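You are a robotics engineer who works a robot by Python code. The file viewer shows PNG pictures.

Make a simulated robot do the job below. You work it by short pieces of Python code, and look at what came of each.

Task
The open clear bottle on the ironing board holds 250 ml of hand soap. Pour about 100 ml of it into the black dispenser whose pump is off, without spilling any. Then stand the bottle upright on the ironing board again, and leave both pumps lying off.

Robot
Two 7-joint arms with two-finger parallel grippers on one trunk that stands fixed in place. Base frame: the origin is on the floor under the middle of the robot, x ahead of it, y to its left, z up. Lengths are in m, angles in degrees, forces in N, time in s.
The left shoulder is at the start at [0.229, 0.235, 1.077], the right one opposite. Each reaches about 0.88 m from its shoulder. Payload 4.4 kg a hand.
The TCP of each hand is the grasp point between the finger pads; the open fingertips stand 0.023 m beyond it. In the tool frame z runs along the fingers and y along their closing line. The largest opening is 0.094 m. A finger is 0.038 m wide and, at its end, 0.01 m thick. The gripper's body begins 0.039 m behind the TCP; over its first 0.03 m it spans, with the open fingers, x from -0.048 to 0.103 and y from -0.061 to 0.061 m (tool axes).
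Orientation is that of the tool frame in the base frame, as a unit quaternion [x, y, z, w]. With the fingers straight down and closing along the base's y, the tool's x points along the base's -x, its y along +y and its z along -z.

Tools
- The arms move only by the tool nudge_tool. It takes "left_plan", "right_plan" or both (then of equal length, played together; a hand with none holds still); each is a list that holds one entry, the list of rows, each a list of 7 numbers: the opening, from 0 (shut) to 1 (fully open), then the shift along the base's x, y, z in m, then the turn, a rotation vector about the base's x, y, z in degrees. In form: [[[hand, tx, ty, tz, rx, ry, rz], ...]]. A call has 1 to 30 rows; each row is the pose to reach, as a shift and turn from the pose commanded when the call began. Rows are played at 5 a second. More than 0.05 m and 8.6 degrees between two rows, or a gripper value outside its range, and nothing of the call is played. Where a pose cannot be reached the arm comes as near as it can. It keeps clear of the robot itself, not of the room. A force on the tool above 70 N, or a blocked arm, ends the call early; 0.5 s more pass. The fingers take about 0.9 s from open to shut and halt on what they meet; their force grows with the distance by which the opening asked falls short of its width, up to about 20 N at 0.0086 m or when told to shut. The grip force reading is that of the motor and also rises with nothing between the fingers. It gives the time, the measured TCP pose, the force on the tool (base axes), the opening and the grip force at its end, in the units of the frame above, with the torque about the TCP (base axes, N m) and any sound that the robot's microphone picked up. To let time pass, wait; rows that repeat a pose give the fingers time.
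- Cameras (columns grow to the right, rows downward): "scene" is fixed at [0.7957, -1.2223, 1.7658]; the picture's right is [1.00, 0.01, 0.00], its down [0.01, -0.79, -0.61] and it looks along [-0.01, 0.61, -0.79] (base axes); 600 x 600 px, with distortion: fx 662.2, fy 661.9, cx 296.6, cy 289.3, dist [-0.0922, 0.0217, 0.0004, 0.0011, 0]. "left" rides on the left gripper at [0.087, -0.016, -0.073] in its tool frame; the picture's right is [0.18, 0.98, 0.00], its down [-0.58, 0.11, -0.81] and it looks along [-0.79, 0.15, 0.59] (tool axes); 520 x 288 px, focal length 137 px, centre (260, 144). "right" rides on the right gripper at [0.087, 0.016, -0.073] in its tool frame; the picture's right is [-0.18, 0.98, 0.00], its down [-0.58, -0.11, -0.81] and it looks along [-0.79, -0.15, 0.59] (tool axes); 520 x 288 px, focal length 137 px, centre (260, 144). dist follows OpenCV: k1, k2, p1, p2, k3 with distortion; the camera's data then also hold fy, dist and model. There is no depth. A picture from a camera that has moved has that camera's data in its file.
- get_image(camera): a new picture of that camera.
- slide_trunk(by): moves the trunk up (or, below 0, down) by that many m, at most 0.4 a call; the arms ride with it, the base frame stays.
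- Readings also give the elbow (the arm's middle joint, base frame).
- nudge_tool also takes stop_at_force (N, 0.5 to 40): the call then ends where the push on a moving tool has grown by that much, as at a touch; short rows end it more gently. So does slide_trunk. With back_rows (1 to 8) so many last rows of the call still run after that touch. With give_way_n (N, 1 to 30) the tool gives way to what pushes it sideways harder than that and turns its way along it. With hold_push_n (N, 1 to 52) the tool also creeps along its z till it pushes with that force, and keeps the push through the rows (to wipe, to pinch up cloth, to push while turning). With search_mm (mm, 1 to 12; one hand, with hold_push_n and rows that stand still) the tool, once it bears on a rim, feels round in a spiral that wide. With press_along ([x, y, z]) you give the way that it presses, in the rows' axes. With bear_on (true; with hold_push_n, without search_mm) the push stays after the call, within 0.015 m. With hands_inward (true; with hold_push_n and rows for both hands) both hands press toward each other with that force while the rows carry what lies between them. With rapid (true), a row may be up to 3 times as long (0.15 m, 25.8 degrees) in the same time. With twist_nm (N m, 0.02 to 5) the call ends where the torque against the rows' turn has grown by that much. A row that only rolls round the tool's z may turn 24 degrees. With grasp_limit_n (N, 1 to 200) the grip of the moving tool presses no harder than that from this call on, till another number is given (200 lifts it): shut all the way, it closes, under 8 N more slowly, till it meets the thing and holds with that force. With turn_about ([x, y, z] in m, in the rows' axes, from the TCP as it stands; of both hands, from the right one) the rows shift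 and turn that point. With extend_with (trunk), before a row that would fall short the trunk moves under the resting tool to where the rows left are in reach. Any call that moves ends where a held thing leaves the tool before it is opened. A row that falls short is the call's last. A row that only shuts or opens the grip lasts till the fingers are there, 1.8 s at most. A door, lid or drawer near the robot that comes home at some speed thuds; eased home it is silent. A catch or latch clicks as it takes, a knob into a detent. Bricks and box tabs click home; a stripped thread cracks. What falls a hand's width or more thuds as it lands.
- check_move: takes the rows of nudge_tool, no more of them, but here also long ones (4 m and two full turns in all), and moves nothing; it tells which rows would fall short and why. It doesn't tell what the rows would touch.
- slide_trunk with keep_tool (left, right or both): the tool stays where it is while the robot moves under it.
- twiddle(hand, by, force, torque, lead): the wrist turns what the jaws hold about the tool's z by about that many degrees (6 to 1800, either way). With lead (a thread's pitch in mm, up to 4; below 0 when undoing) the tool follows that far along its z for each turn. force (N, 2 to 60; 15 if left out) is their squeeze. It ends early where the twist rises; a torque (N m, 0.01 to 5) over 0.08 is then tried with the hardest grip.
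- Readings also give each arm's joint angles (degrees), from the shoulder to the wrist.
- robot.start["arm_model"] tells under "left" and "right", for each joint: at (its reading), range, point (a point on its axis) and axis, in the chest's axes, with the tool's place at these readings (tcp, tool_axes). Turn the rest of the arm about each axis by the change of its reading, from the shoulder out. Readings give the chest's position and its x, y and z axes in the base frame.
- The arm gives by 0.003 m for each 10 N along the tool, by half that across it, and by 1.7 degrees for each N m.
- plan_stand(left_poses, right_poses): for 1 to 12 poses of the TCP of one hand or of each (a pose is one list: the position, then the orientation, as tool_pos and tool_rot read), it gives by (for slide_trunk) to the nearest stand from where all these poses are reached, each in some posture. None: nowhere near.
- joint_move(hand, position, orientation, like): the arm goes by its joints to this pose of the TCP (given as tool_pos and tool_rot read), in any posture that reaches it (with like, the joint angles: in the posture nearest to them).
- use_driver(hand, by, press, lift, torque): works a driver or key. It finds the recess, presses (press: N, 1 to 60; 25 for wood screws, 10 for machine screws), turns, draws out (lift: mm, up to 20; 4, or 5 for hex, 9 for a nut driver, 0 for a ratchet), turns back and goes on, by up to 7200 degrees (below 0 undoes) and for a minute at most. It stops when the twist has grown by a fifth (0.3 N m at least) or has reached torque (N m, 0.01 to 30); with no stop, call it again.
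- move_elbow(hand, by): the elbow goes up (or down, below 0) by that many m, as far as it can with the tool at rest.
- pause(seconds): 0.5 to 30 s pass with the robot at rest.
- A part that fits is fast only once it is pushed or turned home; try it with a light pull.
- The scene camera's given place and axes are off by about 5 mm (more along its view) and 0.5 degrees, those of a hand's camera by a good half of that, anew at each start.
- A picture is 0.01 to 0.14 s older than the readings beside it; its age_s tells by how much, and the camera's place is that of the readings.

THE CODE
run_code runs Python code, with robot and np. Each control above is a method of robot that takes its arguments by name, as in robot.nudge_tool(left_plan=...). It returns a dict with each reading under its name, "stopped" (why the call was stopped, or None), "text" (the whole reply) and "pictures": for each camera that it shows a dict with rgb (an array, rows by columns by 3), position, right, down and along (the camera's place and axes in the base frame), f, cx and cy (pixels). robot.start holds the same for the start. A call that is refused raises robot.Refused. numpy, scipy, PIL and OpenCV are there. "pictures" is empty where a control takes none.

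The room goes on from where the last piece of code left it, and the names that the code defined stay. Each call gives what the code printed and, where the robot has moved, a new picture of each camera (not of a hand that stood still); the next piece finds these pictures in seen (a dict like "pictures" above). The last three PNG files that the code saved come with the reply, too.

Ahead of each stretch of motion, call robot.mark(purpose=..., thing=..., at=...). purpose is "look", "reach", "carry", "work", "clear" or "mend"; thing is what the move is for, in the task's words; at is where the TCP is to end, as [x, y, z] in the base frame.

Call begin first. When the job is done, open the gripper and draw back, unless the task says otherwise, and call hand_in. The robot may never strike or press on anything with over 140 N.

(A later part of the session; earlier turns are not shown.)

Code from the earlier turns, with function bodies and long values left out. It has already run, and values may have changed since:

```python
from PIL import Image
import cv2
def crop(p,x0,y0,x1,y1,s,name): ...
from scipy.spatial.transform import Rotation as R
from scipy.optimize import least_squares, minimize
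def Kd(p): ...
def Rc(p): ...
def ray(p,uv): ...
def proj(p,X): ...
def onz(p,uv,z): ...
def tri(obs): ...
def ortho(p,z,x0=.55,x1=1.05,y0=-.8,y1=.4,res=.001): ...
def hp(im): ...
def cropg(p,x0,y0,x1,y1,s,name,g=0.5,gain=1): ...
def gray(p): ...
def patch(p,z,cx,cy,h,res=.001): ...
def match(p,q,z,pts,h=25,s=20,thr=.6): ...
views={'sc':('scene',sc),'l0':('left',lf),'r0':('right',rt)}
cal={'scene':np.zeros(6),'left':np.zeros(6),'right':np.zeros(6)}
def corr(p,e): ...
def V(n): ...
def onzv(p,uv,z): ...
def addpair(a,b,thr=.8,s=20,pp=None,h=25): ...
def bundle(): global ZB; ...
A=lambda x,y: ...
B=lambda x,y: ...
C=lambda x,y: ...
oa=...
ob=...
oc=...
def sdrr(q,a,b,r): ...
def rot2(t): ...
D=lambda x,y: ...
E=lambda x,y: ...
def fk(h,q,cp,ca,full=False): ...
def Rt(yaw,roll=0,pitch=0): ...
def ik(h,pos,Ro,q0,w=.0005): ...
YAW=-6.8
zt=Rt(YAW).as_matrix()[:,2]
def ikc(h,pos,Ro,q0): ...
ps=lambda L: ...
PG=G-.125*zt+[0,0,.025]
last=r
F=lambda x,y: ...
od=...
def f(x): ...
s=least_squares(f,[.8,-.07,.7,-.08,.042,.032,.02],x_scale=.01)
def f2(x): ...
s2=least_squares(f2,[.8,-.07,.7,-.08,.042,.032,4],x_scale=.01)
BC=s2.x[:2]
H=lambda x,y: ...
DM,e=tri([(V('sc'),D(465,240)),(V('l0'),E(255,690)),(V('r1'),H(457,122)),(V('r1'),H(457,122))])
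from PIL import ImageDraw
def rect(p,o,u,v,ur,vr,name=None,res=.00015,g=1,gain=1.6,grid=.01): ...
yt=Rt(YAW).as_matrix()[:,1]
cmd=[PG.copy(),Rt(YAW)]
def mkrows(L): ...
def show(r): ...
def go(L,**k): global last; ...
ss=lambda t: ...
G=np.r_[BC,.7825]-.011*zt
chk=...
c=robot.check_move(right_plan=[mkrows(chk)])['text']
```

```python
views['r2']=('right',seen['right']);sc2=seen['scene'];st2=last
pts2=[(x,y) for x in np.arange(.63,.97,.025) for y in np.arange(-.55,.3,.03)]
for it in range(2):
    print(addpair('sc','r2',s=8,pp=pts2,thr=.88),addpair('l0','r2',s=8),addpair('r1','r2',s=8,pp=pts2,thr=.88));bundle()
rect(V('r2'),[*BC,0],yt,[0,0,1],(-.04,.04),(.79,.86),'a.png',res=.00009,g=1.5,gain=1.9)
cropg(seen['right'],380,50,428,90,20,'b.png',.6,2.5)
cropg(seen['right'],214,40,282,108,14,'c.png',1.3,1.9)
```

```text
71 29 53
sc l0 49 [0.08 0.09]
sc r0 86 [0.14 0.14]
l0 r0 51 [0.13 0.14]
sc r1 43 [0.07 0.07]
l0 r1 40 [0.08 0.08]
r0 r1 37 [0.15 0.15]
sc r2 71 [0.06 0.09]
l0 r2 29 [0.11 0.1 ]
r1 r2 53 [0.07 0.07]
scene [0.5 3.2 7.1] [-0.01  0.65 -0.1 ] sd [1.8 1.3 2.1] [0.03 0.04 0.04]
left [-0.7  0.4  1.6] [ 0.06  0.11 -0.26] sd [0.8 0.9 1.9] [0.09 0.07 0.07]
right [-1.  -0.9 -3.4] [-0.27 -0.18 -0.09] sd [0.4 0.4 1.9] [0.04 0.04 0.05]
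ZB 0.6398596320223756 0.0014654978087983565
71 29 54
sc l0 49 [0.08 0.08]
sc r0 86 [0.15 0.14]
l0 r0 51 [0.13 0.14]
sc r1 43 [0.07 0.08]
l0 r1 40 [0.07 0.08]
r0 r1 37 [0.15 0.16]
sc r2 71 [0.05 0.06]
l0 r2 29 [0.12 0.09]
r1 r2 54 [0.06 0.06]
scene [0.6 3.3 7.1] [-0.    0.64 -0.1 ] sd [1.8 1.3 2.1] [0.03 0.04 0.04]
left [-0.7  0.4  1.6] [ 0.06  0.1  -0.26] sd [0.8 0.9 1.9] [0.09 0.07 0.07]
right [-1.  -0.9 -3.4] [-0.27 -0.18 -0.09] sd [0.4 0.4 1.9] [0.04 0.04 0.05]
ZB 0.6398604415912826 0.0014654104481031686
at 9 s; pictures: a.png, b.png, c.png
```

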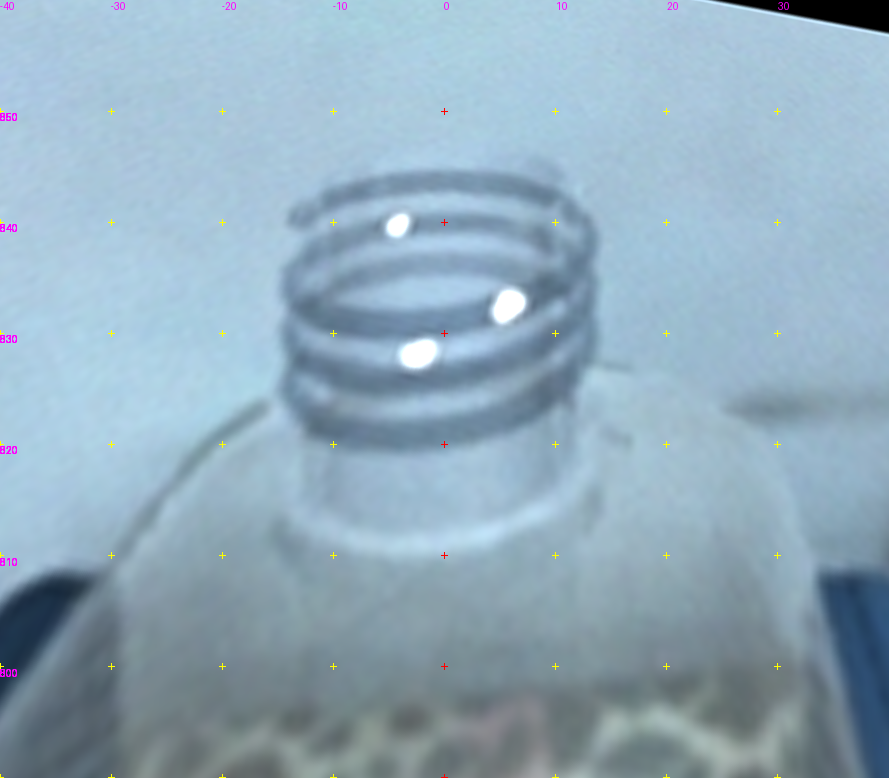

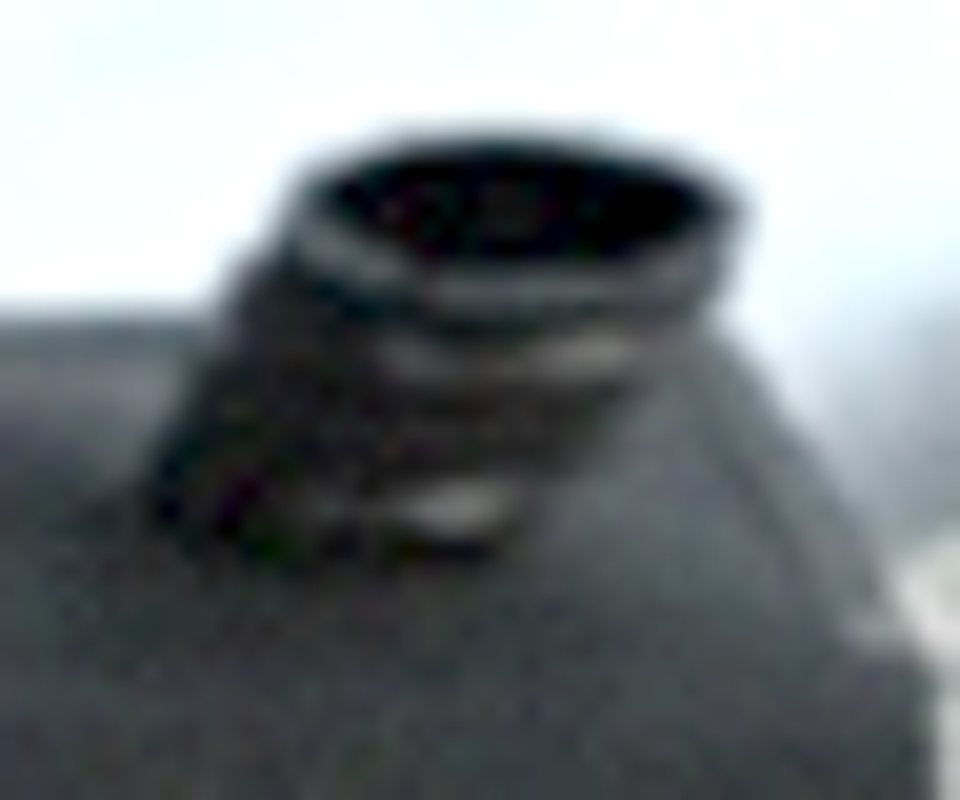

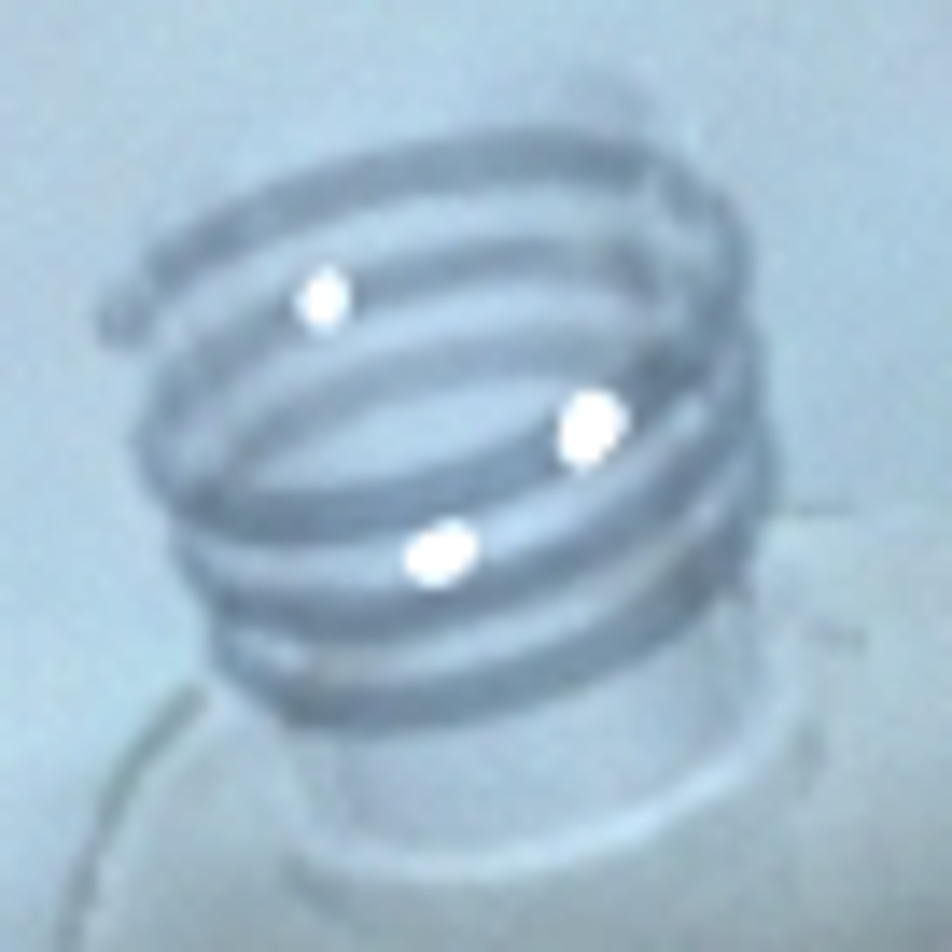

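```python
J=lambda x,y:(380+x/20,50+y/20)
DM,e=tri([(V('sc'),D(465,240)),(V('l0'),E(255,690)),(V('r1'),H(457,122)),(V('r1'),H(457,122))]+[(V('r2'),J(517,203))]*4);print(DM,e)
rect(V('r2'),DM,[1,0,0],[0,1,0],(-.025,.025),(-.025,.025),'a.png',res=.00007,g=.7,gain=3,grid=.005)
a=gray(views['r2'][1])[38:80,214:275]; a=np.clip((a-np.median(a[:5]))*9+150,0,255)
Image.fromarray(a.astype(np.uint8)).resize((61*15,42*15),Image.BICUBIC).save('b.png')
im=Image.open('b.png').convert('RGB');d=ImageDraw.Draw(im)
BC2=BC-.0005*yt[:2]
th=np.linspace(0,2*np.pi,40)
for uv in proj(V('r2'),np.c_[BC2[0]+.012*np.cos(th),BC2[1]+.012*np.sin(th),np.full(40,.843)]):
    x,y=(uv-[214,38])*15;d.ellipse([x-2,y-2,x+2,y+2],fill=(255,0,0))
im.save('b.png')
# inside of the bottle: h from base, w toward the pouring side, k along tool z
def inside(res=.001,a=.043,b=.0335,n=3.8,h0=.004,h1=.160,h2=.179,Ht=.203,rn=.0105):
    hs=np.arange(h0+res/2,Ht,res);ws=np.arange(-b+res/4,b,res/2)
    Hh,W=np.meshgrid(hs,ws,indexing='ij')
    t=np.clip((Hh-h1)/(h2-h1),0,1);k=np.sqrt(1-t*t)
    aa=rn+(a-rn)*k;bb=rn+(b-rn)*k;nn=2+(n-2)*k
    wid=2*aa*np.clip(1-(np.abs(W)/bb)**nn,0,1)**(1/nn)
    return Hh.ravel(),W.ravel(),(wid*res*res/2*1e6).ravel()
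Hh,W,dV=inside();print('total',dV.sum(),'to level',dV[Hh<.0523].sum())
def height(tilt,h,w): t=np.radians(tilt);return (h-.203)*np.cos(t)-(w-.0105)*np.sin(t)
def level(tilt,vol):
    z=height(tilt,Hh,W);o=np.argsort(z);c=np.cumsum(dV[o]);i=np.searchsorted(c,vol);m=o[:i]
    return z[o[i]],(Hh[m]@dV[m])/c[i],(W[m]@dV[m])/c[i]
for t in range(78,106,1):
    print(t,round(dV[height(t,Hh,W)<0].sum()),[round(level(t,v)[0]*1000,1) for v in(250,200,150)])
```

```text
[ 0.87902221 -0.25745884  0.76550145] [array([0., 0.]), array([0.4, 0.3]), array([ 0.2, -0.2]), array([ 0.2, -0.2]), array([0.2, 0.1]), array([0.2, 0.1]), array([0.2, 0.1]), array([0.2, 0.1])]
total 909.8334188602549 to level 254.69330586783377
78 648 [np.float64(-27.1), np.float64(-30.8), np.float64(-35.0)]
79 619 [np.float64(-25.0), np.float64(-28.7), np.float64(-32.7)]
80 590 [np.float64(-23.0), np.float64(-26.6), np.float64(-30.5)]
81 560 [np.float64(-21.0), np.float64(-24.6), np.float64(-28.4)]
82 531 [np.float64(-19.0), np.float64(-22.6), np.float64(-26.3)]
83 501 [np.float64(-17.0), np.float64(-20.5), np.float64(-24.2)]
84 471 [np.float64(-15.0), np.float64(-18.5), np.float64(-22.2)]
85 442 [np.float64(-13.0), np.float64(-16.5), np.float64(-20.1)]
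86 413 [np.float64(-11.0), np.float64(-14.5), np.float64(-18.1)]
87 383 [np.float64(-9.0), np.float64(-12.5), np.float64(-16.1)]
88 354 [np.float64(-7.1), np.float64(-10.5), np.float64(-14.1)]
89 325 [np.float64(-5.1), np.float64(-8.5), np.float64(-12.1)]
90 296 [np.float64(-3.3), np.float64(-6.8), np.float64(-10.3)]
91 267 [np.float64(-1.1), np.float64(-4.6), np.float64(-8.1)]
92 238 [np.float64(0.8), np.float64(-2.6), np.float64(-6.1)]
93 209 [np.float64(2.8), np.float64(-0.6), np.float64(-4.1)]
94 181 [np.float64(4.7), np.float64(1.3), np.float64(-2.2)]
95 153 [np.float64(6.6), np.float64(3.3), np.float64(-0.2)]
96 127 [np.float64(8.5), np.float64(5.2), np.float64(1.7)]
97 103 [np.float64(10.4), np.float64(7.1), np.float64(3.6)]
98 84 [np.float64(12.3), np.float64(8.9), np.float64(5.4)]
99 70 [np.float64(14.2), np.float64(10.8), np.float64(7.2)]
100 59 [np.float64(16.0), np.float64(12.6), np.float64(9.0)]
101 49 [np.float64(17.9), np.float64(14.4), np.float64(10.6)]
102 42 [np.float64(19.7), np.float64(16.1), np.float64(12.2)]
103 35 [np.float64(21.5), np.float64(17.8), np.float64(13.7)]
104 30 [np.float64(23.3), np.float64(19.4), np.float64(15.1)]
105 26 [np.float64(25.0), np.float64(21.0), np.float64(16.5)]
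at 9 s; pictures: a.png, b.png
```

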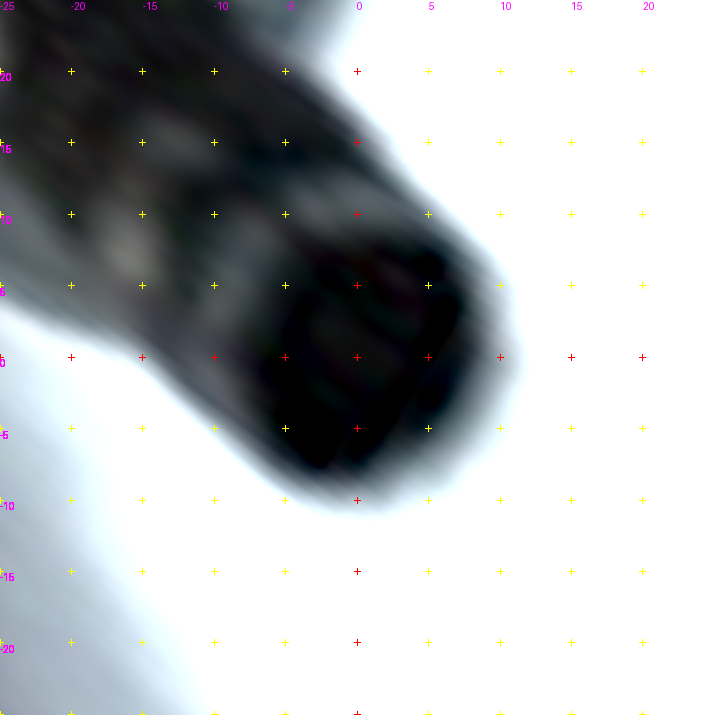

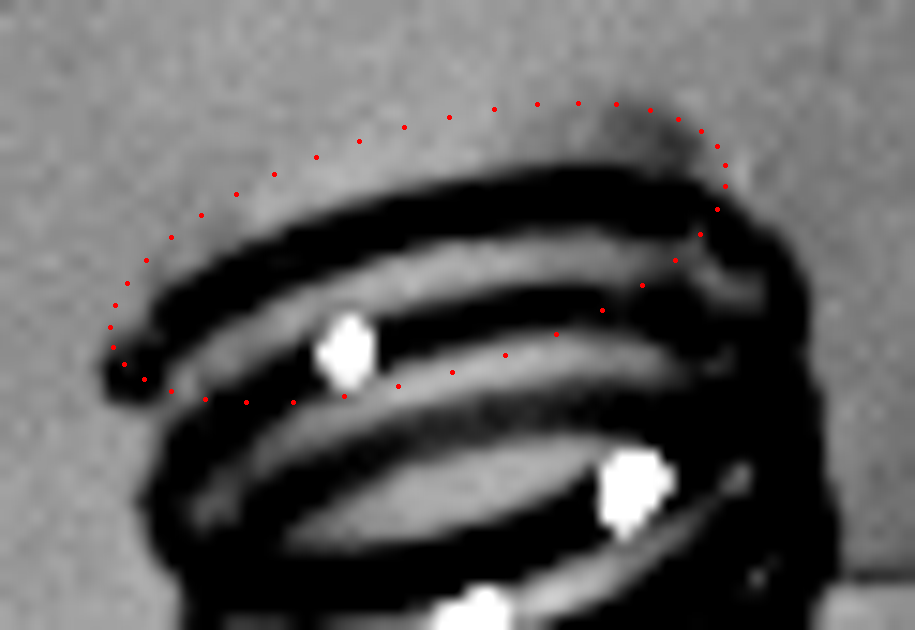

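```python
def pose(st): return np.array(st['right_tool_pos']),R.from_quat(st['right_tool_rot'])
pg,Rg=pose(st2)
NECK=Rg.inv().apply(np.r_[BC2,.8427]-pg);LIP=NECK+[0,.0105,0];print(NECK,LIP)
def box(x,y,z,n=9): return np.array(np.meshgrid(np.linspace(*x,n),np.linspace(*y,n),np.linspace(*z,n))).reshape(3,-1).T
def bottle_pts():
    P=[];th=np.linspace(0,2*np.pi,48,endpoint=False)
    for h in np.r_[np.linspace(0,.16,17),np.linspace(.162,.179,10),np.linspace(.18,.203,8)]:
        t=np.clip((h-.16)/.019,0,1);k=np.sqrt(1-t*t);a=.014+(.044-.014)*k;b=.014+(.0348-.014)*k;n=2+1.8*k
        P.append(np.c_[np.full(48,h-.203),b*np.sign(np.sin(th))*np.abs(np.sin(th))**(2/n),a*np.sign(np.cos(th))*np.abs(np.cos(th))**(2/n)])
    return np.vstack(P)+NECK
parts={'bottle':bottle_pts(),'finger':box((-.02,.02),(.034,.050),(-.039,.023)),'body':box((-.048,.045),(-.061,.061),(-.12,-.039),15),'cam':box((.045,.103),(-.02,.045),(-.1,-.045))}
def sd_disp(P):
    q=(P[:,:2]-DM[:2])@rot2(np.radians(-24));z=P[:,2]
    d1=sdrr(np.c_[q[:,0],z-.648],.045,.1,.015);d2=np.abs(q[:,1])-.026
    body=np.hypot(np.maximum(d1,0),np.maximum(d2,0))+np.minimum(np.maximum(d1,d2),0)
    e1=np.linalg.norm(q,axis=1)-.0125;e2=z-DM[2]
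    return np.minimum(body,np.hypot(np.maximum(e1,0),np.maximum(e2,0))+np.minimum(np.maximum(e1,e2),0))
def clear(p,r):
    o={k:round(float(sd_disp(r.apply(v)+p).min())*1000,1) for k,v in parts.items()}
    b=r.apply(parts['bottle'])+p;o['zmin']=round(b[:,2].min(),3);o['xmax']=round(b[:,0].max(),3)
    lo=b[b[:,2]<.68];o['lowymax']=round(lo[:,1].max(),3) if len(lo) else None
    return {k:(None if v is None else float(v)) for k,v in o.items()}
YP=-10;fw=Rt(YP).as_matrix()[:,1];lat=Rt(YP).as_matrix()[:,2];print(fw)
OFF=np.zeros(3)
def pourpose(tilt,up,back=.0035):
    r=Rt(YP,tilt);return DM+[0,0,up]-back*fw-r.apply(LIP)+OFF,r
for t,u in((60,.055),(65,.047),(70,.038),(75,.03),(80,.022),(85,.015),(88,.011),(91,.008),(95,.008),(100,.008)):
    print(t,u,np.round(pourpose(t,u)[0],3),clear(*pourpose(t,u)))
pe,re=pourpose(68,.045,.005)
L=[];N=25
for s_ in np.linspace(0,1,N+1)[1:]:
    a=ss(np.clip((s_-.2)/.8,0,1))
    p=G+(pe-G)*a;p[2]=G[2]+.062*ss(min(1,s_/.35))+(pe[2]-G[2]-.062)*ss(np.clip((s_-.45)/.55,0,1))
    r=Rt(YAW+(YP-YAW)*a,68*a);L.append((0,p,r));print(round(68*a),np.round(p,3),clear(p,r))
```

```text
[0.06046772 0.00014252 0.0111436 ] [0.06046772 0.01064252 0.0111436 ]
[-0.17364818 -0.98480775  0.        ]
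60 0.055 [ 0.879 -0.195  0.799] {'bottle': 19.6, 'finger': 6.8, 'body': 14.4, 'cam': 40.7, 'zmin': 0.698, 'xmax': 0.955, 'lowymax': None}
65 0.047 [ 0.879 -0.194  0.797] {'bottle': 17.8, 'finger': 7.0, 'body': 13.3, 'cam': 33.8, 'zmin': 0.705, 'xmax': 0.956, 'lowymax': None}
70 0.038 [ 0.879 -0.193  0.793] {'bottle': 16.1, 'finger': 3.2, 'body': 10.6, 'cam': 27.0, 'zmin': 0.711, 'xmax': 0.957, 'lowymax': None}
75 0.03 [ 0.879 -0.192  0.79 ] {'bottle': 14.9, 'finger': -0.4, 'body': 7.3, 'cam': 21.9, 'zmin': 0.719, 'xmax': 0.958, 'lowymax': None}
80 0.022 [ 0.879 -0.192  0.787] {'bottle': 11.4, 'finger': 1.1, 'body': 6.2, 'cam': 16.2, 'zmin': 0.728, 'xmax': 0.958, 'lowymax': None}
85 0.015 [ 0.879 -0.192  0.786] {'bottle': 9.0, 'finger': 4.8, 'body': 7.2, 'cam': 10.8, 'zmin': 0.739, 'xmax': 0.958, 'lowymax': None}
88 0.011 [ 0.879 -0.192  0.785] {'bottle': 7.2, 'finger': 6.9, 'body': 7.8, 'cam': 8.8, 'zmin': 0.745, 'xmax': 0.958, 'lowymax': None}
91 0.008 [ 0.879 -0.193  0.785] {'bottle': 4.5, 'finger': 8.9, 'body': 8.4, 'cam': 7.3, 'zmin': 0.75, 'xmax': 0.958, 'lowymax': None}
95 0.008 [ 0.879 -0.194  0.789] {'bottle': 4.5, 'finger': 11.4, 'body': 9.1, 'cam': 6.6, 'zmin': 0.753, 'xmax': 0.958, 'lowymax': None}
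100 0.008 [ 0.879 -0.195  0.794] {'bottle': 4.6, 'finger': 14.5, 'body': 10.0, 'cam': 7.0, 'zmin': 0.757, 'xmax': 0.958, 'lowymax': None}
0 [ 0.793 -0.067  0.785] {'bottle': 112.5, 'finger': 107.2, 'body': 137.0, 'cam': 177.3, 'zmin': 0.642, 'xmax': 0.849, 'lowymax': -0.032}
0 [ 0.793 -0.067  0.791] {'bottle': 112.5, 'finger': 108.8, 'body': 137.2, 'cam': 180.4, 'zmin': 0.648, 'xmax': 0.849, 'lowymax': -0.032}
0 [ 0.793 -0.067  0.799] {'bottle': 112.5, 'finger': 111.6, 'body': 138.0, 'cam': 185.1, 'zmin': 0.657, 'xmax': 0.849, 'lowymax': -0.032}
0 [ 0.793 -0.067  0.81 ] {'bottle': 112.5, 'finger': 115.6, 'body': 139.5, 'cam': 190.9, 'zmin': 0.667, 'xmax': 0.849, 'lowymax': -0.032}
0 [ 0.793 -0.067  0.82 ] {'bottle': 112.5, 'finger': 120.3, 'body': 141.8, 'cam': 197.3, 'zmin': 0.678, 'xmax': 0.849, 'lowymax': -0.032}
0 [ 0.794 -0.068  0.83 ] {'bottle': 112.3, 'finger': 124.4, 'body': 143.7, 'cam': 202.3, 'zmin': 0.687, 'xmax': 0.85, 'lowymax': None}
2 [ 0.796 -0.071  0.838] {'bottle': 112.0, 'finger': 126.0, 'body': 143.6, 'cam': 204.1, 'zmin': 0.694, 'xmax': 0.852, 'lowymax': None}
4 [ 0.799 -0.075  0.843] {'bottle': 111.5, 'finger': 124.7, 'body': 141.4, 'cam': 202.3, 'zmin': 0.699, 'xmax': 0.856, 'lowymax': None}
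7 [ 0.802 -0.08   0.844] {'bottle': 110.4, 'finger': 119.8, 'body': 136.5, 'cam': 196.1, 'zmin': 0.699, 'xmax': 0.86, 'lowymax': None}
11 [ 0.807 -0.087  0.844] {'bottle': 108.7, 'finger': 113.2, 'body': 130.2, 'cam': 187.7, 'zmin': 0.698, 'xmax': 0.866, 'lowymax': None}
15 [ 0.812 -0.094  0.844] {'bottle': 106.5, 'finger': 106.0, 'body': 123.3, 'cam': 178.3, 'zmin': 0.698, 'xmax': 0.873, 'lowymax': None}
19 [ 0.818 -0.102  0.844] {'bottle': 103.3, 'finger': 98.3, 'body': 115.8, 'cam': 167.8, 'zmin': 0.698, 'xmax': 0.88, 'lowymax': None}
24 [ 0.824 -0.111  0.842] {'bottle': 98.9, 'finger': 89.7, 'body': 107.7, 'cam': 156.0, 'zmin': 0.698, 'xmax': 0.888, 'lowymax': None}
29 [ 0.83 -0.12  0.84] {'bottle': 93.4, 'finger': 80.8, 'body': 99.4, 'cam': 143.1, 'zmin': 0.698, 'xmax': 0.896, 'lowymax': None}
34 [ 0.836 -0.129  0.836] {'bottle': 86.6, 'finger': 72.0, 'body': 90.1, 'cam': 129.7, 'zmin': 0.698, 'xmax': 0.904, 'lowymax': None}
39 [ 0.843 -0.139  0.832] {'bottle': 78.9, 'finger': 63.7, 'body': 80.1, 'cam': 116.0, 'zmin': 0.699, 'xmax': 0.912, 'lowymax': None}
44 [ 0.849 -0.148  0.827] {'bottle': 70.9, 'finger': 55.4, 'body': 69.6, 'cam': 102.2, 'zmin': 0.7, 'xmax': 0.92, 'lowymax': None}
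49 [ 0.855 -0.156  0.822] {'bottle': 61.9, 'finger': 46.8, 'body': 58.9, 'cam': 88.7, 'zmin': 0.702, 'xmax': 0.928, 'lowymax': None}
53 [ 0.861 -0.165  0.817] {'bottle': 53.4, 'finger': 38.3, 'body': 48.7, 'cam': 75.8, 'zmin': 0.703, 'xmax': 0.935, 'lowymax': None}
57 [ 0.866 -0.172  0.812] {'bottle': 43.9, 'finger': 30.0, 'body': 39.1, 'cam': 64.0, 'zmin': 0.706, 'xmax': 0.941, 'lowymax': None}
61 [ 0.87  -0.179  0.807] {'bottle': 36.0, 'finger': 23.1, 'body': 30.8, 'cam': 53.6, 'zmin': 0.707, 'xmax': 0.946, 'lowymax': None}
64 [ 0.874 -0.184  0.803] {'bottle': 29.6, 'finger': 16.9, 'body': 23.9, 'cam': 44.9, 'zmin': 0.709, 'xmax': 0.951, 'lowymax': None}
66 [ 0.877 -0.188  0.8  ] {'bottle': 24.3, 'finger': 12.4, 'body': 18.6, 'cam': 38.3, 'zmin': 0.711, 'xmax': 0.954, 'lowymax': None}
68 [ 0.879 -0.191  0.798] {'bottle': 21.1, 'finger': 9.5, 'body': 15.2, 'cam': 34.1, 'zmin': 0.712, 'xmax': 0.956, 'lowymax': None}
68 [ 0.879 -0.191  0.798] {'bottle': 19.9, 'finger': 8.4, 'body': 14.0, 'cam': 32.6, 'zmin': 0.712, 'xmax': 0.957, 'lowymax': None}
at 9 s; pictures: none, as the robot has not moved
```

```python
YP=-13;fw=Rt(YP).as_matrix()[:,1];lat=Rt(YP).as_matrix()[:,2]
pe,re=pourpose(70,.045,.013);print(clear(pe,re))
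L=[];N=25
for s_ in np.linspace(0,1,N+1)[1:]:
    a=ss(np.clip((s_-.2)/.8,0,1))
    p=G+(pe-G)*a;p[2]=G[2]+.058*ss(min(1,s_/.35))+(pe[2]-G[2]-.058)*ss(np.clip((s_-.45)/.55,0,1))
    L.append((0,p,Rt(YAW+(YP-YAW)*a,70*a)))
robot.mark(purpose='carry',thing='open clear bottle',at=[float(v) for v in pe])
r=go(L);print(pe)
```

```text
{'bottle': 27.9, 'finger': 13.2, 'body': 15.4, 'cam': 33.8, 'zmin': 0.718, 'xmax': 0.969, 'lowymax': None}
stopped None t 14.7
right_tool_pos: [0.8845, -0.1825, 0.7987]
right_tool_rot: [0.529, -0.47, 0.622, -0.337]
right_wrist_force: [0.0, 0.9, -2.6]
right_torque: [-0.2, 0.12, -0.02]
right_finger_gap: 0.0687
right_gripper_force: 19.8
right_joint angles: [81.3, 46.7, -61.2, 84.4, -32.7, -67.9, -7.7]
right_elbow: [0.5058, -0.404, 0.8813]
right joints allow a turn about the tool's z of: [240.0, -220.0]
chest position: [0.1796, 0.0003, 1.0751]
[ 0.88468936 -0.18337384  0.79982097]
at 15 s; pictures: scene, right
```

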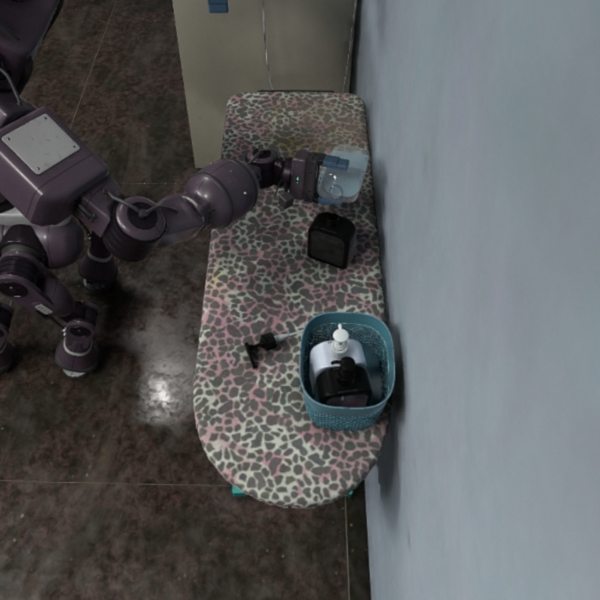

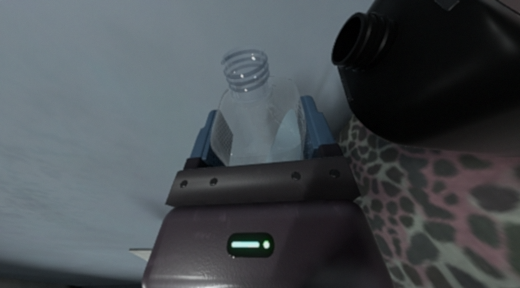

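```python
views['r3']=('right',seen['right']);sc3=seen['scene'];st3=last
def tiltof(st): return np.degrees(np.arccos(pose(st)[1].as_matrix()[2,0]))
def overlay(p,sets,x0,y0,x1,y1,s,name,g=.7,gain=1.8):
    cropg(p,x0,y0,x1,y1,s,name,g,gain);im=Image.open(name);d=ImageDraw.Draw(im)
    for P_,c in sets:
        for uv in proj(p,P_):
            x,y=(uv-[x0,y0])*s;d.ellipse([x-1.5,y-1.5,x+1.5,y+1.5],fill=c)
    im.save(name)
circ=lambda r:np.c_[r*np.cos(th),r*np.sin(th),0*th]
def neckc(st,r=.0115): p,Rr=pose(st);return Rr.apply(NECK+np.c_[0*th,r*np.cos(th),r*np.sin(th)])+p
def surf(st,vol):
    p,Rr=pose(st);zl=(Rr.apply(LIP)+p)[2]+level(tiltof(st),vol)[0]
    P=[];t_=np.linspace(0,2*np.pi,1500)
    for h in np.arange(.004,.203,.002):
        t=np.clip((h-.16)/.019,0,1);k=np.sqrt(1-t*t);a=.0105+(.043-.0105)*k;b=.0105+(.0335-.0105)*k;n=2+1.8*k
        Q=Rr.apply(np.c_[np.full(len(t_),h-.203),b*np.sign(np.sin(t_))*np.abs(np.sin(t_))**(2/n),a*np.sign(np.cos(t_))*np.abs(np.cos(t_))**(2/n)]+NECK)+p
        P+=list(Q[:-1][np.diff(np.sign(Q[:,2]-zl))!=0])
    return np.array(P)
print(tiltof(st3))
overlay(V('r3'),[(DM+circ(.011),(255,0,0)),(DM+circ(.009),(255,255,0))],320,0,400,80,12,'a.png',.6,2.5)
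overlay(V('r3'),[(neckc(st3),(255,0,0)),(surf(st3,250),(255,255,0))],200,35,345,175,7,'b.png',1,1.7)
overlay(corr(sc3,cal['scene']),[(neckc(st3),(255,0,0)),(surf(st3,250),(255,255,0))],275,135,385,275,7,'c.png',1,1.7)
```

```text
70.06895530468168
at 15 s; pictures: a.png, b.png, c.png
```

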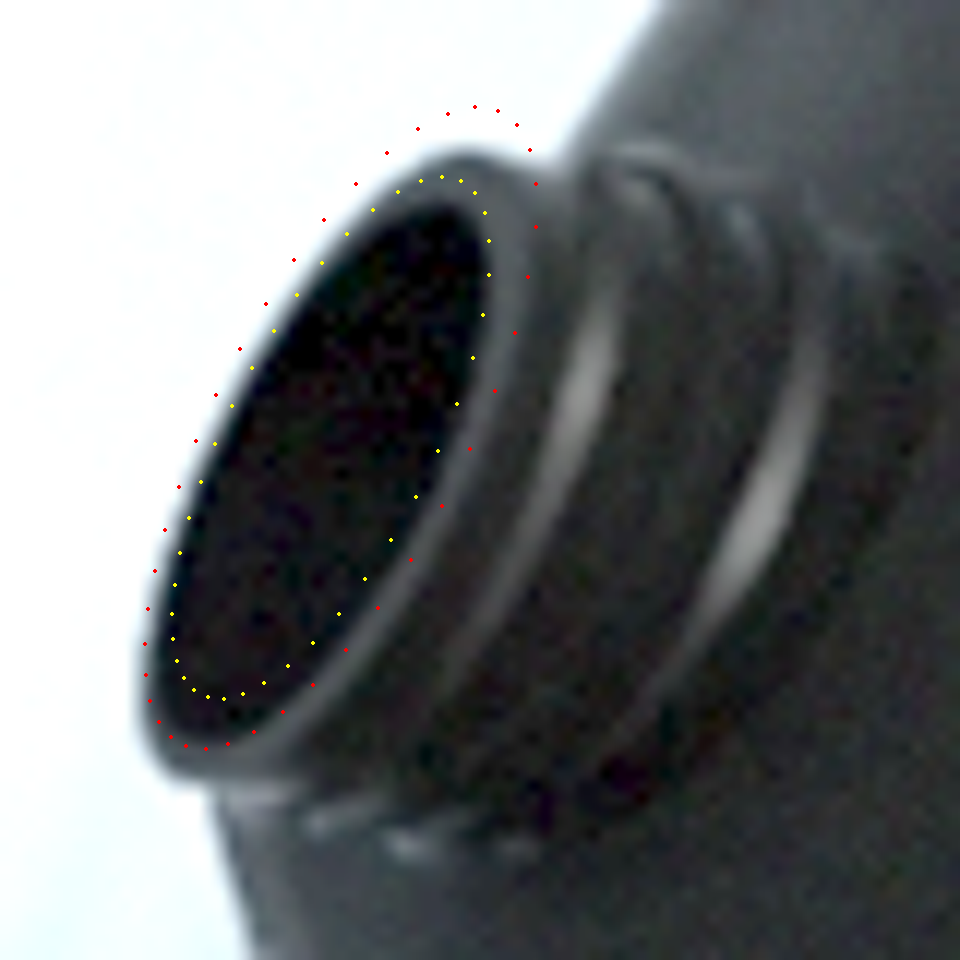

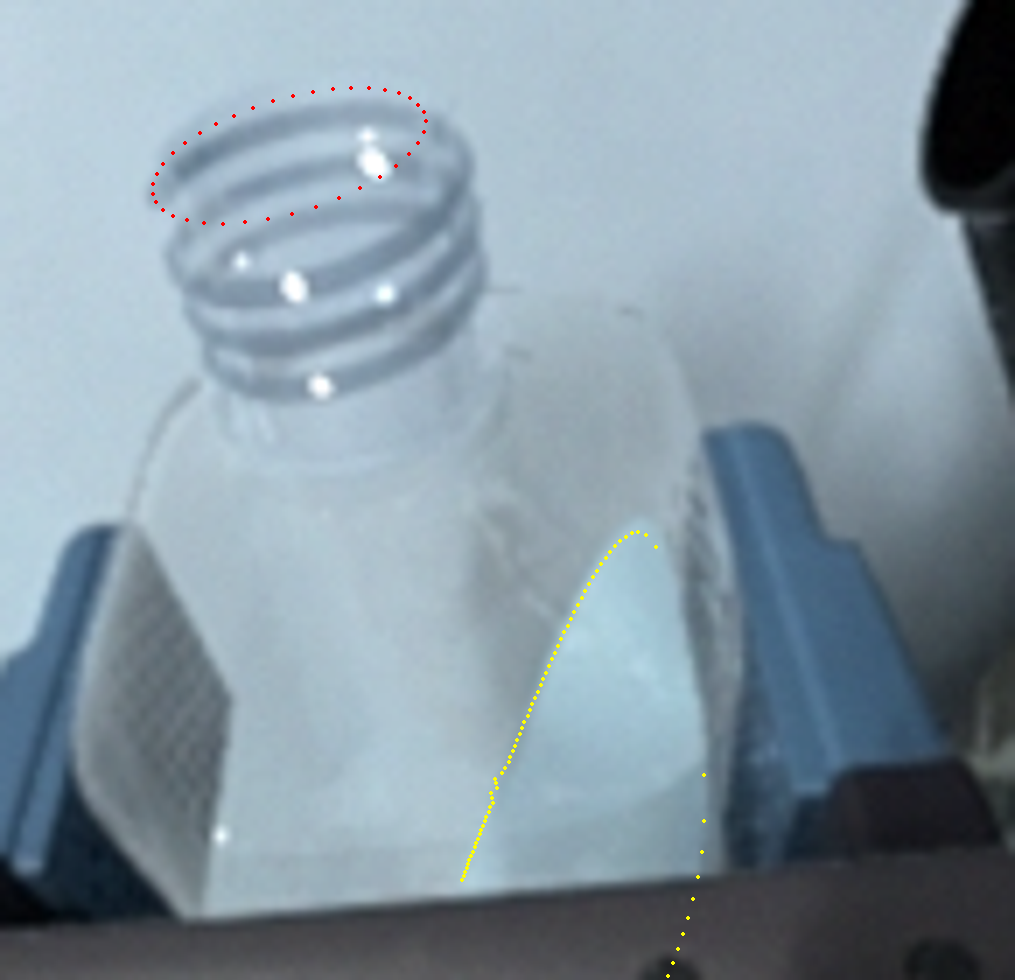

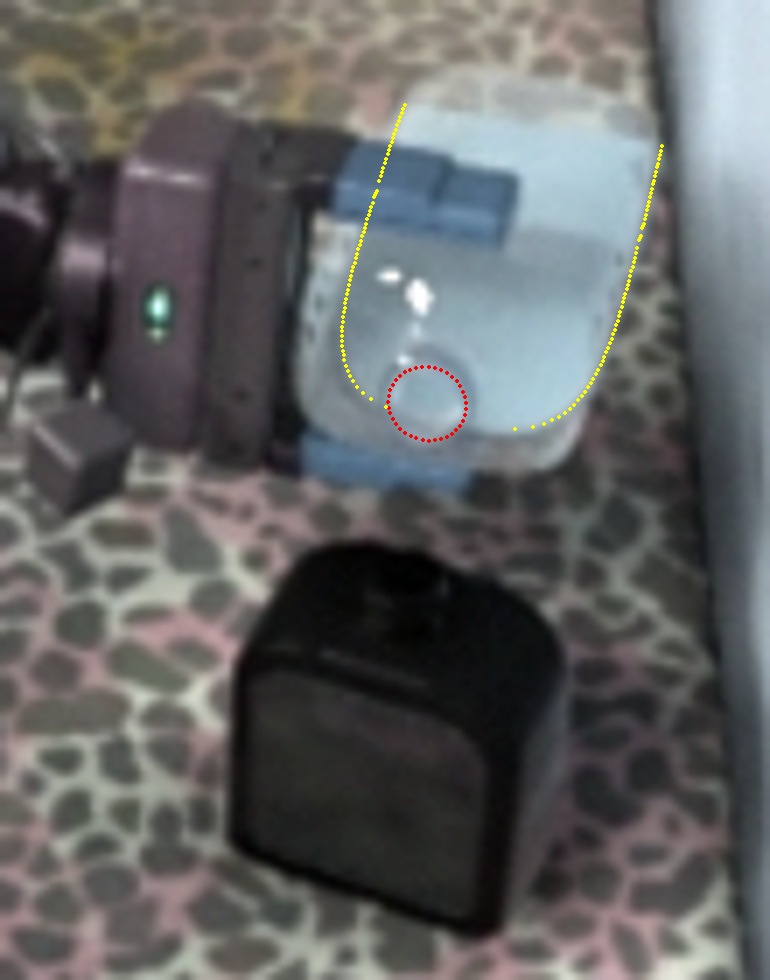

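```python
pts3=[(x,y) for x in np.arange(.75,.97,.015) for y in np.arange(-.25,.1,.015)]
print(addpair('sc','r3',s=6,pp=pts3,thr=.88,h=18),addpair('r2','r3',s=6,pp=pts3,thr=.88,h=18));bundle()
from scipy.ndimage import map_coordinates
def mouth_edge(p,c0,r0=.0093):
    g=gray(p);E_=[]
    for t in np.linspace(0,2*np.pi,60,endpoint=False):
        rs=np.linspace(.006,.0125,131);uv=proj(p,c0+np.c_[rs*np.cos(t),rs*np.sin(t),0*rs])
        v=map_coordinates(g,[uv[:,1]-.5,uv[:,0]-.5],order=1);base=v[:20].mean()
        i=np.argmax(v>base+5)
        if i>0:E_.append(uv[i])
    return np.array(E_)
K3=lambda x,y:(320+x/12,y/12)
inner=[K3(*e) for e in [(445,200),(480,225),(491,280),(482,360),(455,450),(415,540),(360,628),(300,695),(250,732),(210,740),(180,715),(170,660),(400,222)]]
outer=[K3(*e) for e in [(465,149),(420,160),(370,198),(310,265),(250,352),(200,450),(165,545),(142,640),(139,705),(155,758),(185,778)]]
def f(x,pr=False):
    c=x[:3]
    a=(np.linalg.norm(onzv(V('r3'),inner,c[2])-c,axis=1)-x[3])/.0003
    b=(np.linalg.norm(onzv(V('r3'),outer,c[2])-c,axis=1)-x[4])/.0003
    o=np.concatenate([(proj(V(n),c)[0]-uv)/s_ for n,uv,s_ in(('sc',D(465,240),.5),('r1',H(457,122),.4),('r2',J(517,203),.4))])
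    if pr: print(np.round(o,1))
    return np.r_[a,b,o]
s=least_squares(f,[*DM,.009,.011],x_scale=.001);print(s.x,(s.x[:3]-DM)*1000,np.std(s.fun));f(s.x,True)
DM3=s.x[:3]
a=gray(views['r2'][1])[42:95,215:278];b=gray(views['r3'][1])[42:95,215:278]
a=np.minimum(a/np.median(a),1.05).astype(np.float32);b=np.minimum(b/np.median(b),1.05).astype(np.float32)
print(cv2.findTransformECC(a,b,np.eye(2,3,dtype=np.float32),cv2.MOTION_TRANSLATION))
p3,R3=pose(st3);print('lip err',(R3.apply(LIP)+p3-(re.apply(LIP)+pe))*1000,np.degrees((R3*re.inv()).as_rotvec()))
for n,st in(('r2',st2),('r3',st3)):
    p,Rr=pose(st);q=views[n][1];print(Rr.inv().apply(q['position']-p),Rr.inv().apply(q['along']),st['right_tool_rot'])
```

```text
6 0
sc l0 49 [0.08 0.08]
sc r0 86 [0.15 0.14]
l0 r0 51 [0.13 0.14]
sc r1 43 [0.07 0.08]
l0 r1 40 [0.07 0.07]
r0 r1 37 [0.15 0.15]
sc r2 71 [0.05 0.06]
l0 r2 29 [0.12 0.09]
r1 r2 54 [0.06 0.06]
sc r3 6 [0.17 0.28]
scene [0.7 3.4 6.7] [ 0.    0.64 -0.11] sd [1.3 0.9 1.8] [0.03 0.04 0.04]
left [-0.5  0.6  1.3] [ 0.07  0.12 -0.26] sd [0.7 0.8 1. ] [0.09 0.07 0.07]
right [-1.2 -0.9 -3.7] [-0.28 -0.19 -0.1 ] sd [0.4 0.4 0.8] [0.04 0.04 0.05]
ZB 0.6398665204756984 0.0005676533255879666
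[ 0.87826338 -0.25651889  0.76562957  0.00931787  0.0112201 ] [-0.75883355  0.93994612  0.12812329] 0.4777366820297465
[-0.7 -0.6 -0.2  0.1 -0.1  1.2]
(0.8383871842491301, array([[ 1.        ,  0.        , -0.07235986],
       [ 0.        ,  1.        , -0.06558768]], dtype=float32))
lip err [-0.37284006  0.86914758 -1.19694337] [ 0.07089544  0.00044177 -0.17123785]
[ 0.08789454  0.0172556  -0.07412492] [-0.79353297 -0.14979116  0.58981982] [0.705, -0.042, 0.707, 0.043]
[ 0.08821687  0.01765059 -0.07377628] [-0.79263094 -0.14814245  0.59129199] [0.529, -0.47, 0.622, -0.337]
at 15 s; pictures: none, as the robot has not moved
```

```python
DM=DM3.copy();OFF=np.zeros(3)
tt=[70,75,80,85,88];uu=[.045,.035,.025,.016,.011];bb=[.013,.012,.0095,.006,.004]
tl=[70+18*ss(s_) for s_ in np.linspace(0,1,13)[1:]]
for t in tl[1::2]: print(round(t),clear(*pourpose(t,np.interp(t,tt,uu),np.interp(t,tt,bb))))
OFF=np.array([.0004,-.0009,.0012])
L=[(0,*pourpose(t,np.interp(t,tt,uu),np.interp(t,tt,bb))) for t in tl]
robot.mark(purpose='work',thing='pour hand soap from the clear bottle into the black dispenser',at=[float(v) for v in pourpose(95,.008)[0]])
r=go(L)
tare=robot.pause(seconds=2);show(tare);last=tare
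def liperr(st):
    p,Rr=pose(st);d=Rr.apply(LIP)+p-DM;return 'lip fwd %.1f lat %.1f up %.1f tilt %.2f'%(d@fw*1e3,d@lat*1e3,d[2]*1e3,tiltof(st))
print(liperr(last))
```

```text
71 {'bottle': 27.1, 'finger': 12.0, 'body': 14.6, 'cam': 31.9, 'zmin': 0.72, 'xmax': 0.969, 'lowymax': None}
75 {'bottle': 24.2, 'finger': 10.2, 'body': 11.9, 'cam': 27.2, 'zmin': 0.724, 'xmax': 0.969, 'lowymax': None}
79 {'bottle': 19.1, 'finger': 9.3, 'body': 8.3, 'cam': 21.5, 'zmin': 0.73, 'xmax': 0.969, 'lowymax': None}
83 {'bottle': 14.2, 'finger': 9.4, 'body': 7.4, 'cam': 14.6, 'zmin': 0.737, 'xmax': 0.968, 'lowymax': None}
87 {'bottle': 9.3, 'finger': 9.6, 'body': 7.5, 'cam': 10.4, 'zmin': 0.743, 'xmax': 0.968, 'lowymax': None}
88 {'bottle': 7.3, 'finger': 9.6, 'body': 7.6, 'cam': 9.2, 'zmin': 0.745, 'xmax': 0.968, 'lowymax': None}
stopped None t 17.5
right_tool_pos: [0.8842, -0.1918, 0.7867]
right_tool_rot: [0.449, -0.546, 0.561, -0.43]
right_wrist_force: [-1.1, 1.0, -2.1]
right_torque: [-0.18, 0.06, -0.03]
right_finger_gap: 0.0687
right_gripper_force: 20.0
right_joint angles: [77.2, 45.0, -55.6, 83.3, -36.3, -64.9, 8.3]
right_elbow: [0.4935, -0.3997, 0.8603]
right joints allow a turn about the tool's z of: [220.0, -230.0]
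chest position: [0.1795, 0.0004, 1.0751]
stopped None t 19.5
right_tool_pos: [0.8842, -0.1918, 0.7864]
right_tool_rot: [0.45, -0.546, 0.562, -0.428]
right_wrist_force: [0.4, 1.2, -3.9]
right_mean force: [-0.11, -0.14, -3.06]
right_torque: [-0.15, 0.07, 0.01]
right_finger_gap: 0.0687
right_gripper_force: 19.8
right_joint angles: [77.2, 45.0, -55.7, 83.3, -36.3, -64.9, 8.3]
right_elbow: [0.4935, -0.3997, 0.8603]
chest position: [0.1796, 0.0004, 1.0751]
lip fwd -3.5 lat 2.1 up 12.4 tilt 87.80
at 19 s; pictures: scene, right
```

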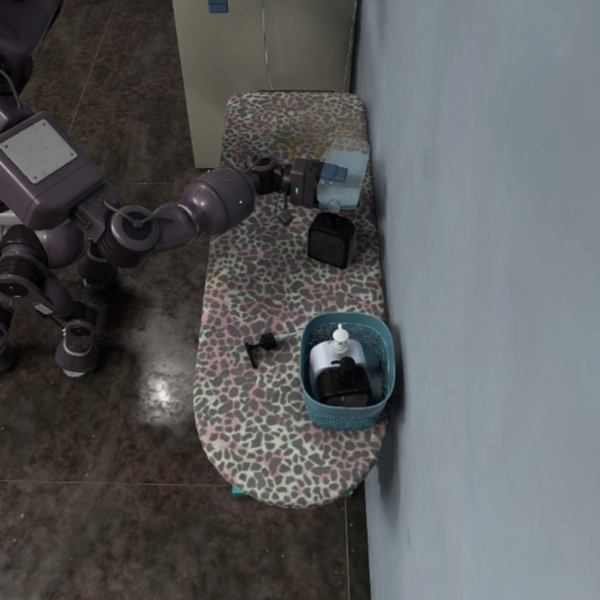

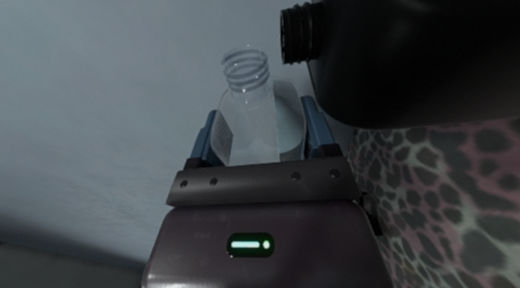

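```python
views['r4']=('right',seen['right']);sc4=seen['scene'];st4=last
def lipw(st): p,Rr=pose(st);return Rr.apply(LIP)+p
drop=lambda st:lipw(st)-np.outer(np.linspace(0,.012,7),[0,0,1])
overlay(V('r4'),[(DM+circ(.0112),(255,0,0)),(neckc(st4),(255,0,0)),(drop(st4),(0,255,0))],212,0,322,90,10,'a.png',.8,2)
overlay(V('r4'),[(surf(st4,250),(255,255,0)),(surf(st4,150),(255,0,0))],230,60,345,175,8,'b.png',1,2)
overlay(corr(sc4,cal['scene']),[(neckc(st4)[::2],(255,0,0)),(DM+circ(.0112)[::2],(255,255,0)),(drop(st4),(0,255,0))],310,185,360,235,18,'c.png',.6,2.5)
```

```text
at 19 s; pictures: a.png, b.png, c.png
```

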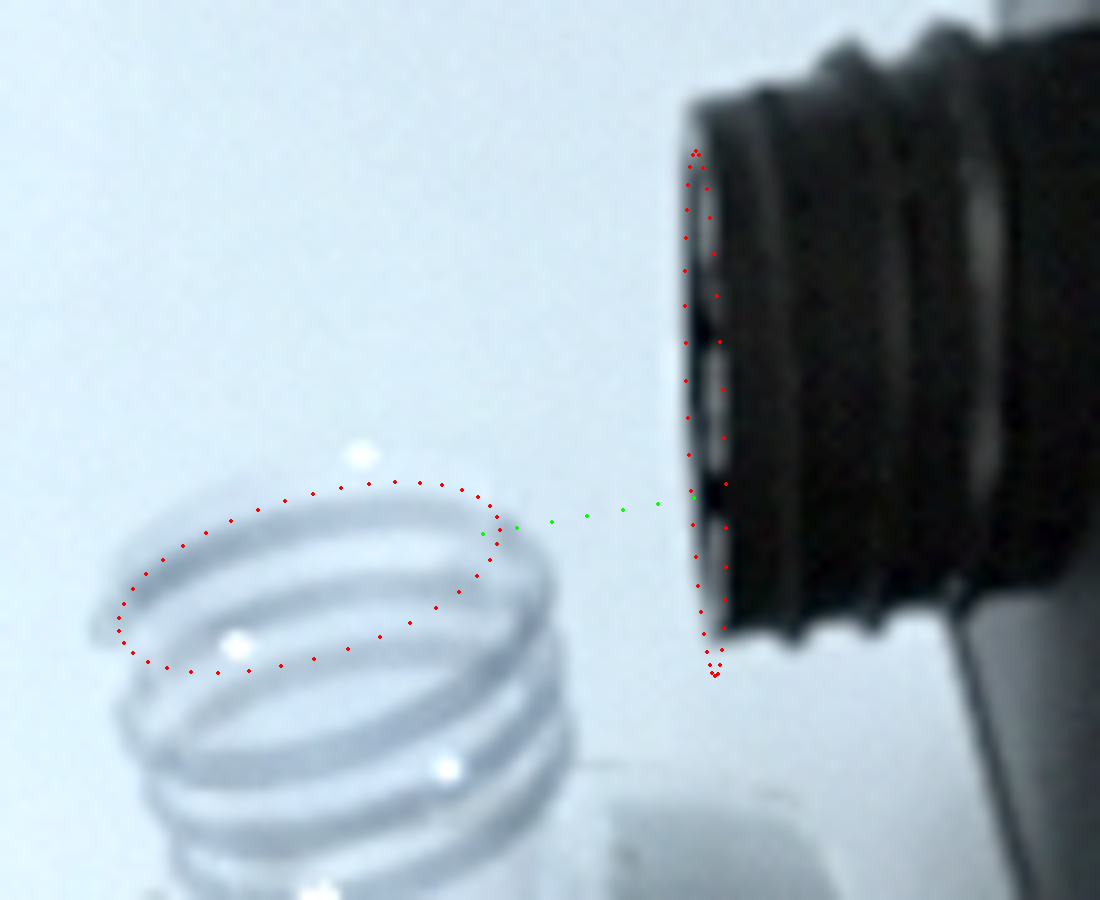

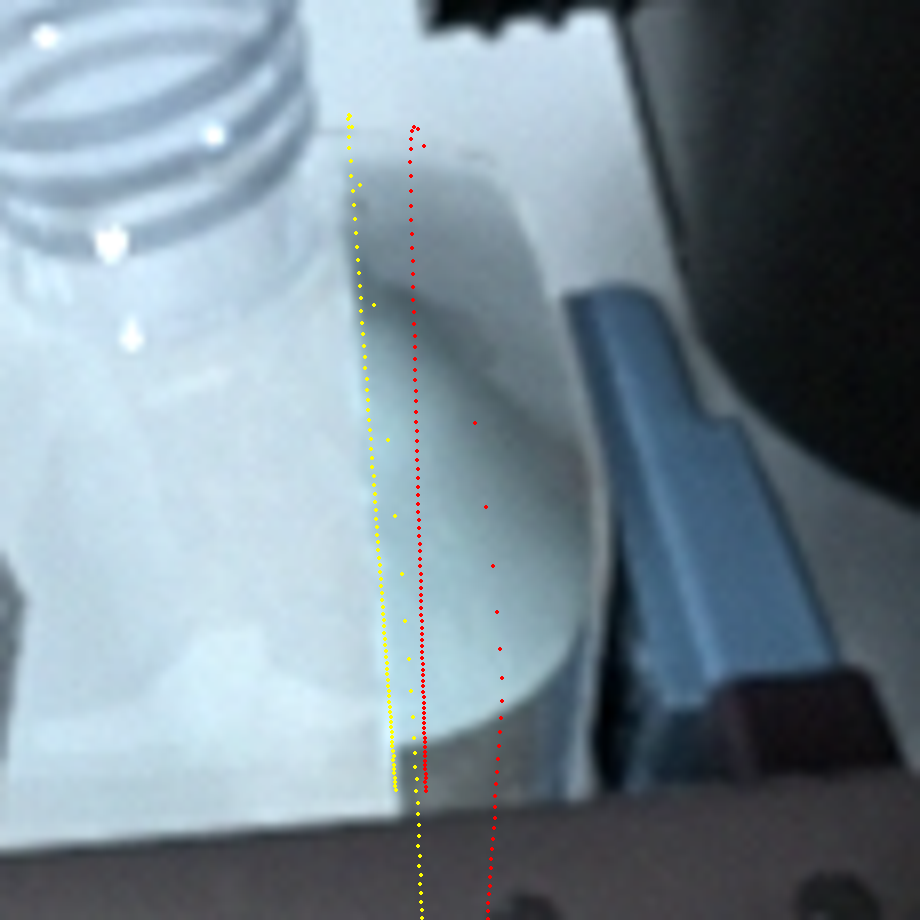

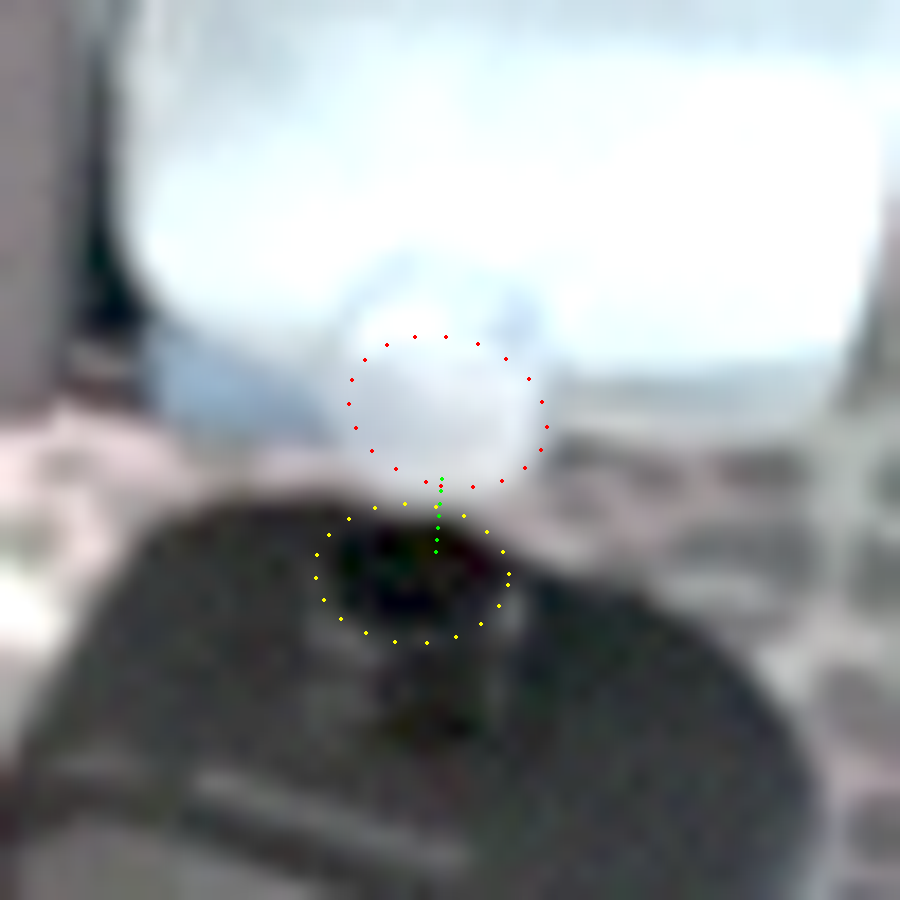

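```python
OFF0=OFF.copy();L=[]
for s_ in np.linspace(0,1,11)[1:]:
    a=ss(min(1,s_*2));OFF=OFF0-.0008*lat*a
    L.append((0,*pourpose(88+6*s_,.011-.0035*a,.004-.0008*a)))
r=go(L);print(liperr(r))
print(r['pictures'].keys())
if 'right' in r['pictures']: cropg(r['pictures']['right'],212,0,342,170,6,'a.png',.9,2)
```

```text
stopped None t 22.3
right_tool_pos: [0.8815, -0.194, 0.7896]
right_tool_rot: [-0.419, 0.568, -0.538, 0.46]
right_wrist_force: [-0.3, -1.0, -3.1]
right_torque: [-0.12, 0.08, 0.0]
right_finger_gap: 0.0687
right_gripper_force: 20.4
right_joint angles: [76.6, 45.4, -54.8, 84.3, -36.4, -64.8, 13.8]
right_elbow: [0.4903, -0.4087, 0.8605]
right joints allow a turn about the tool's z of: [220.0, -240.0]
chest position: [0.1797, 0.0003, 1.0749]
lip fwd -2.1 lat 0.2 up 9.0 tilt 94.12
dict_keys([])
at 22 s; pictures: scene, right
```

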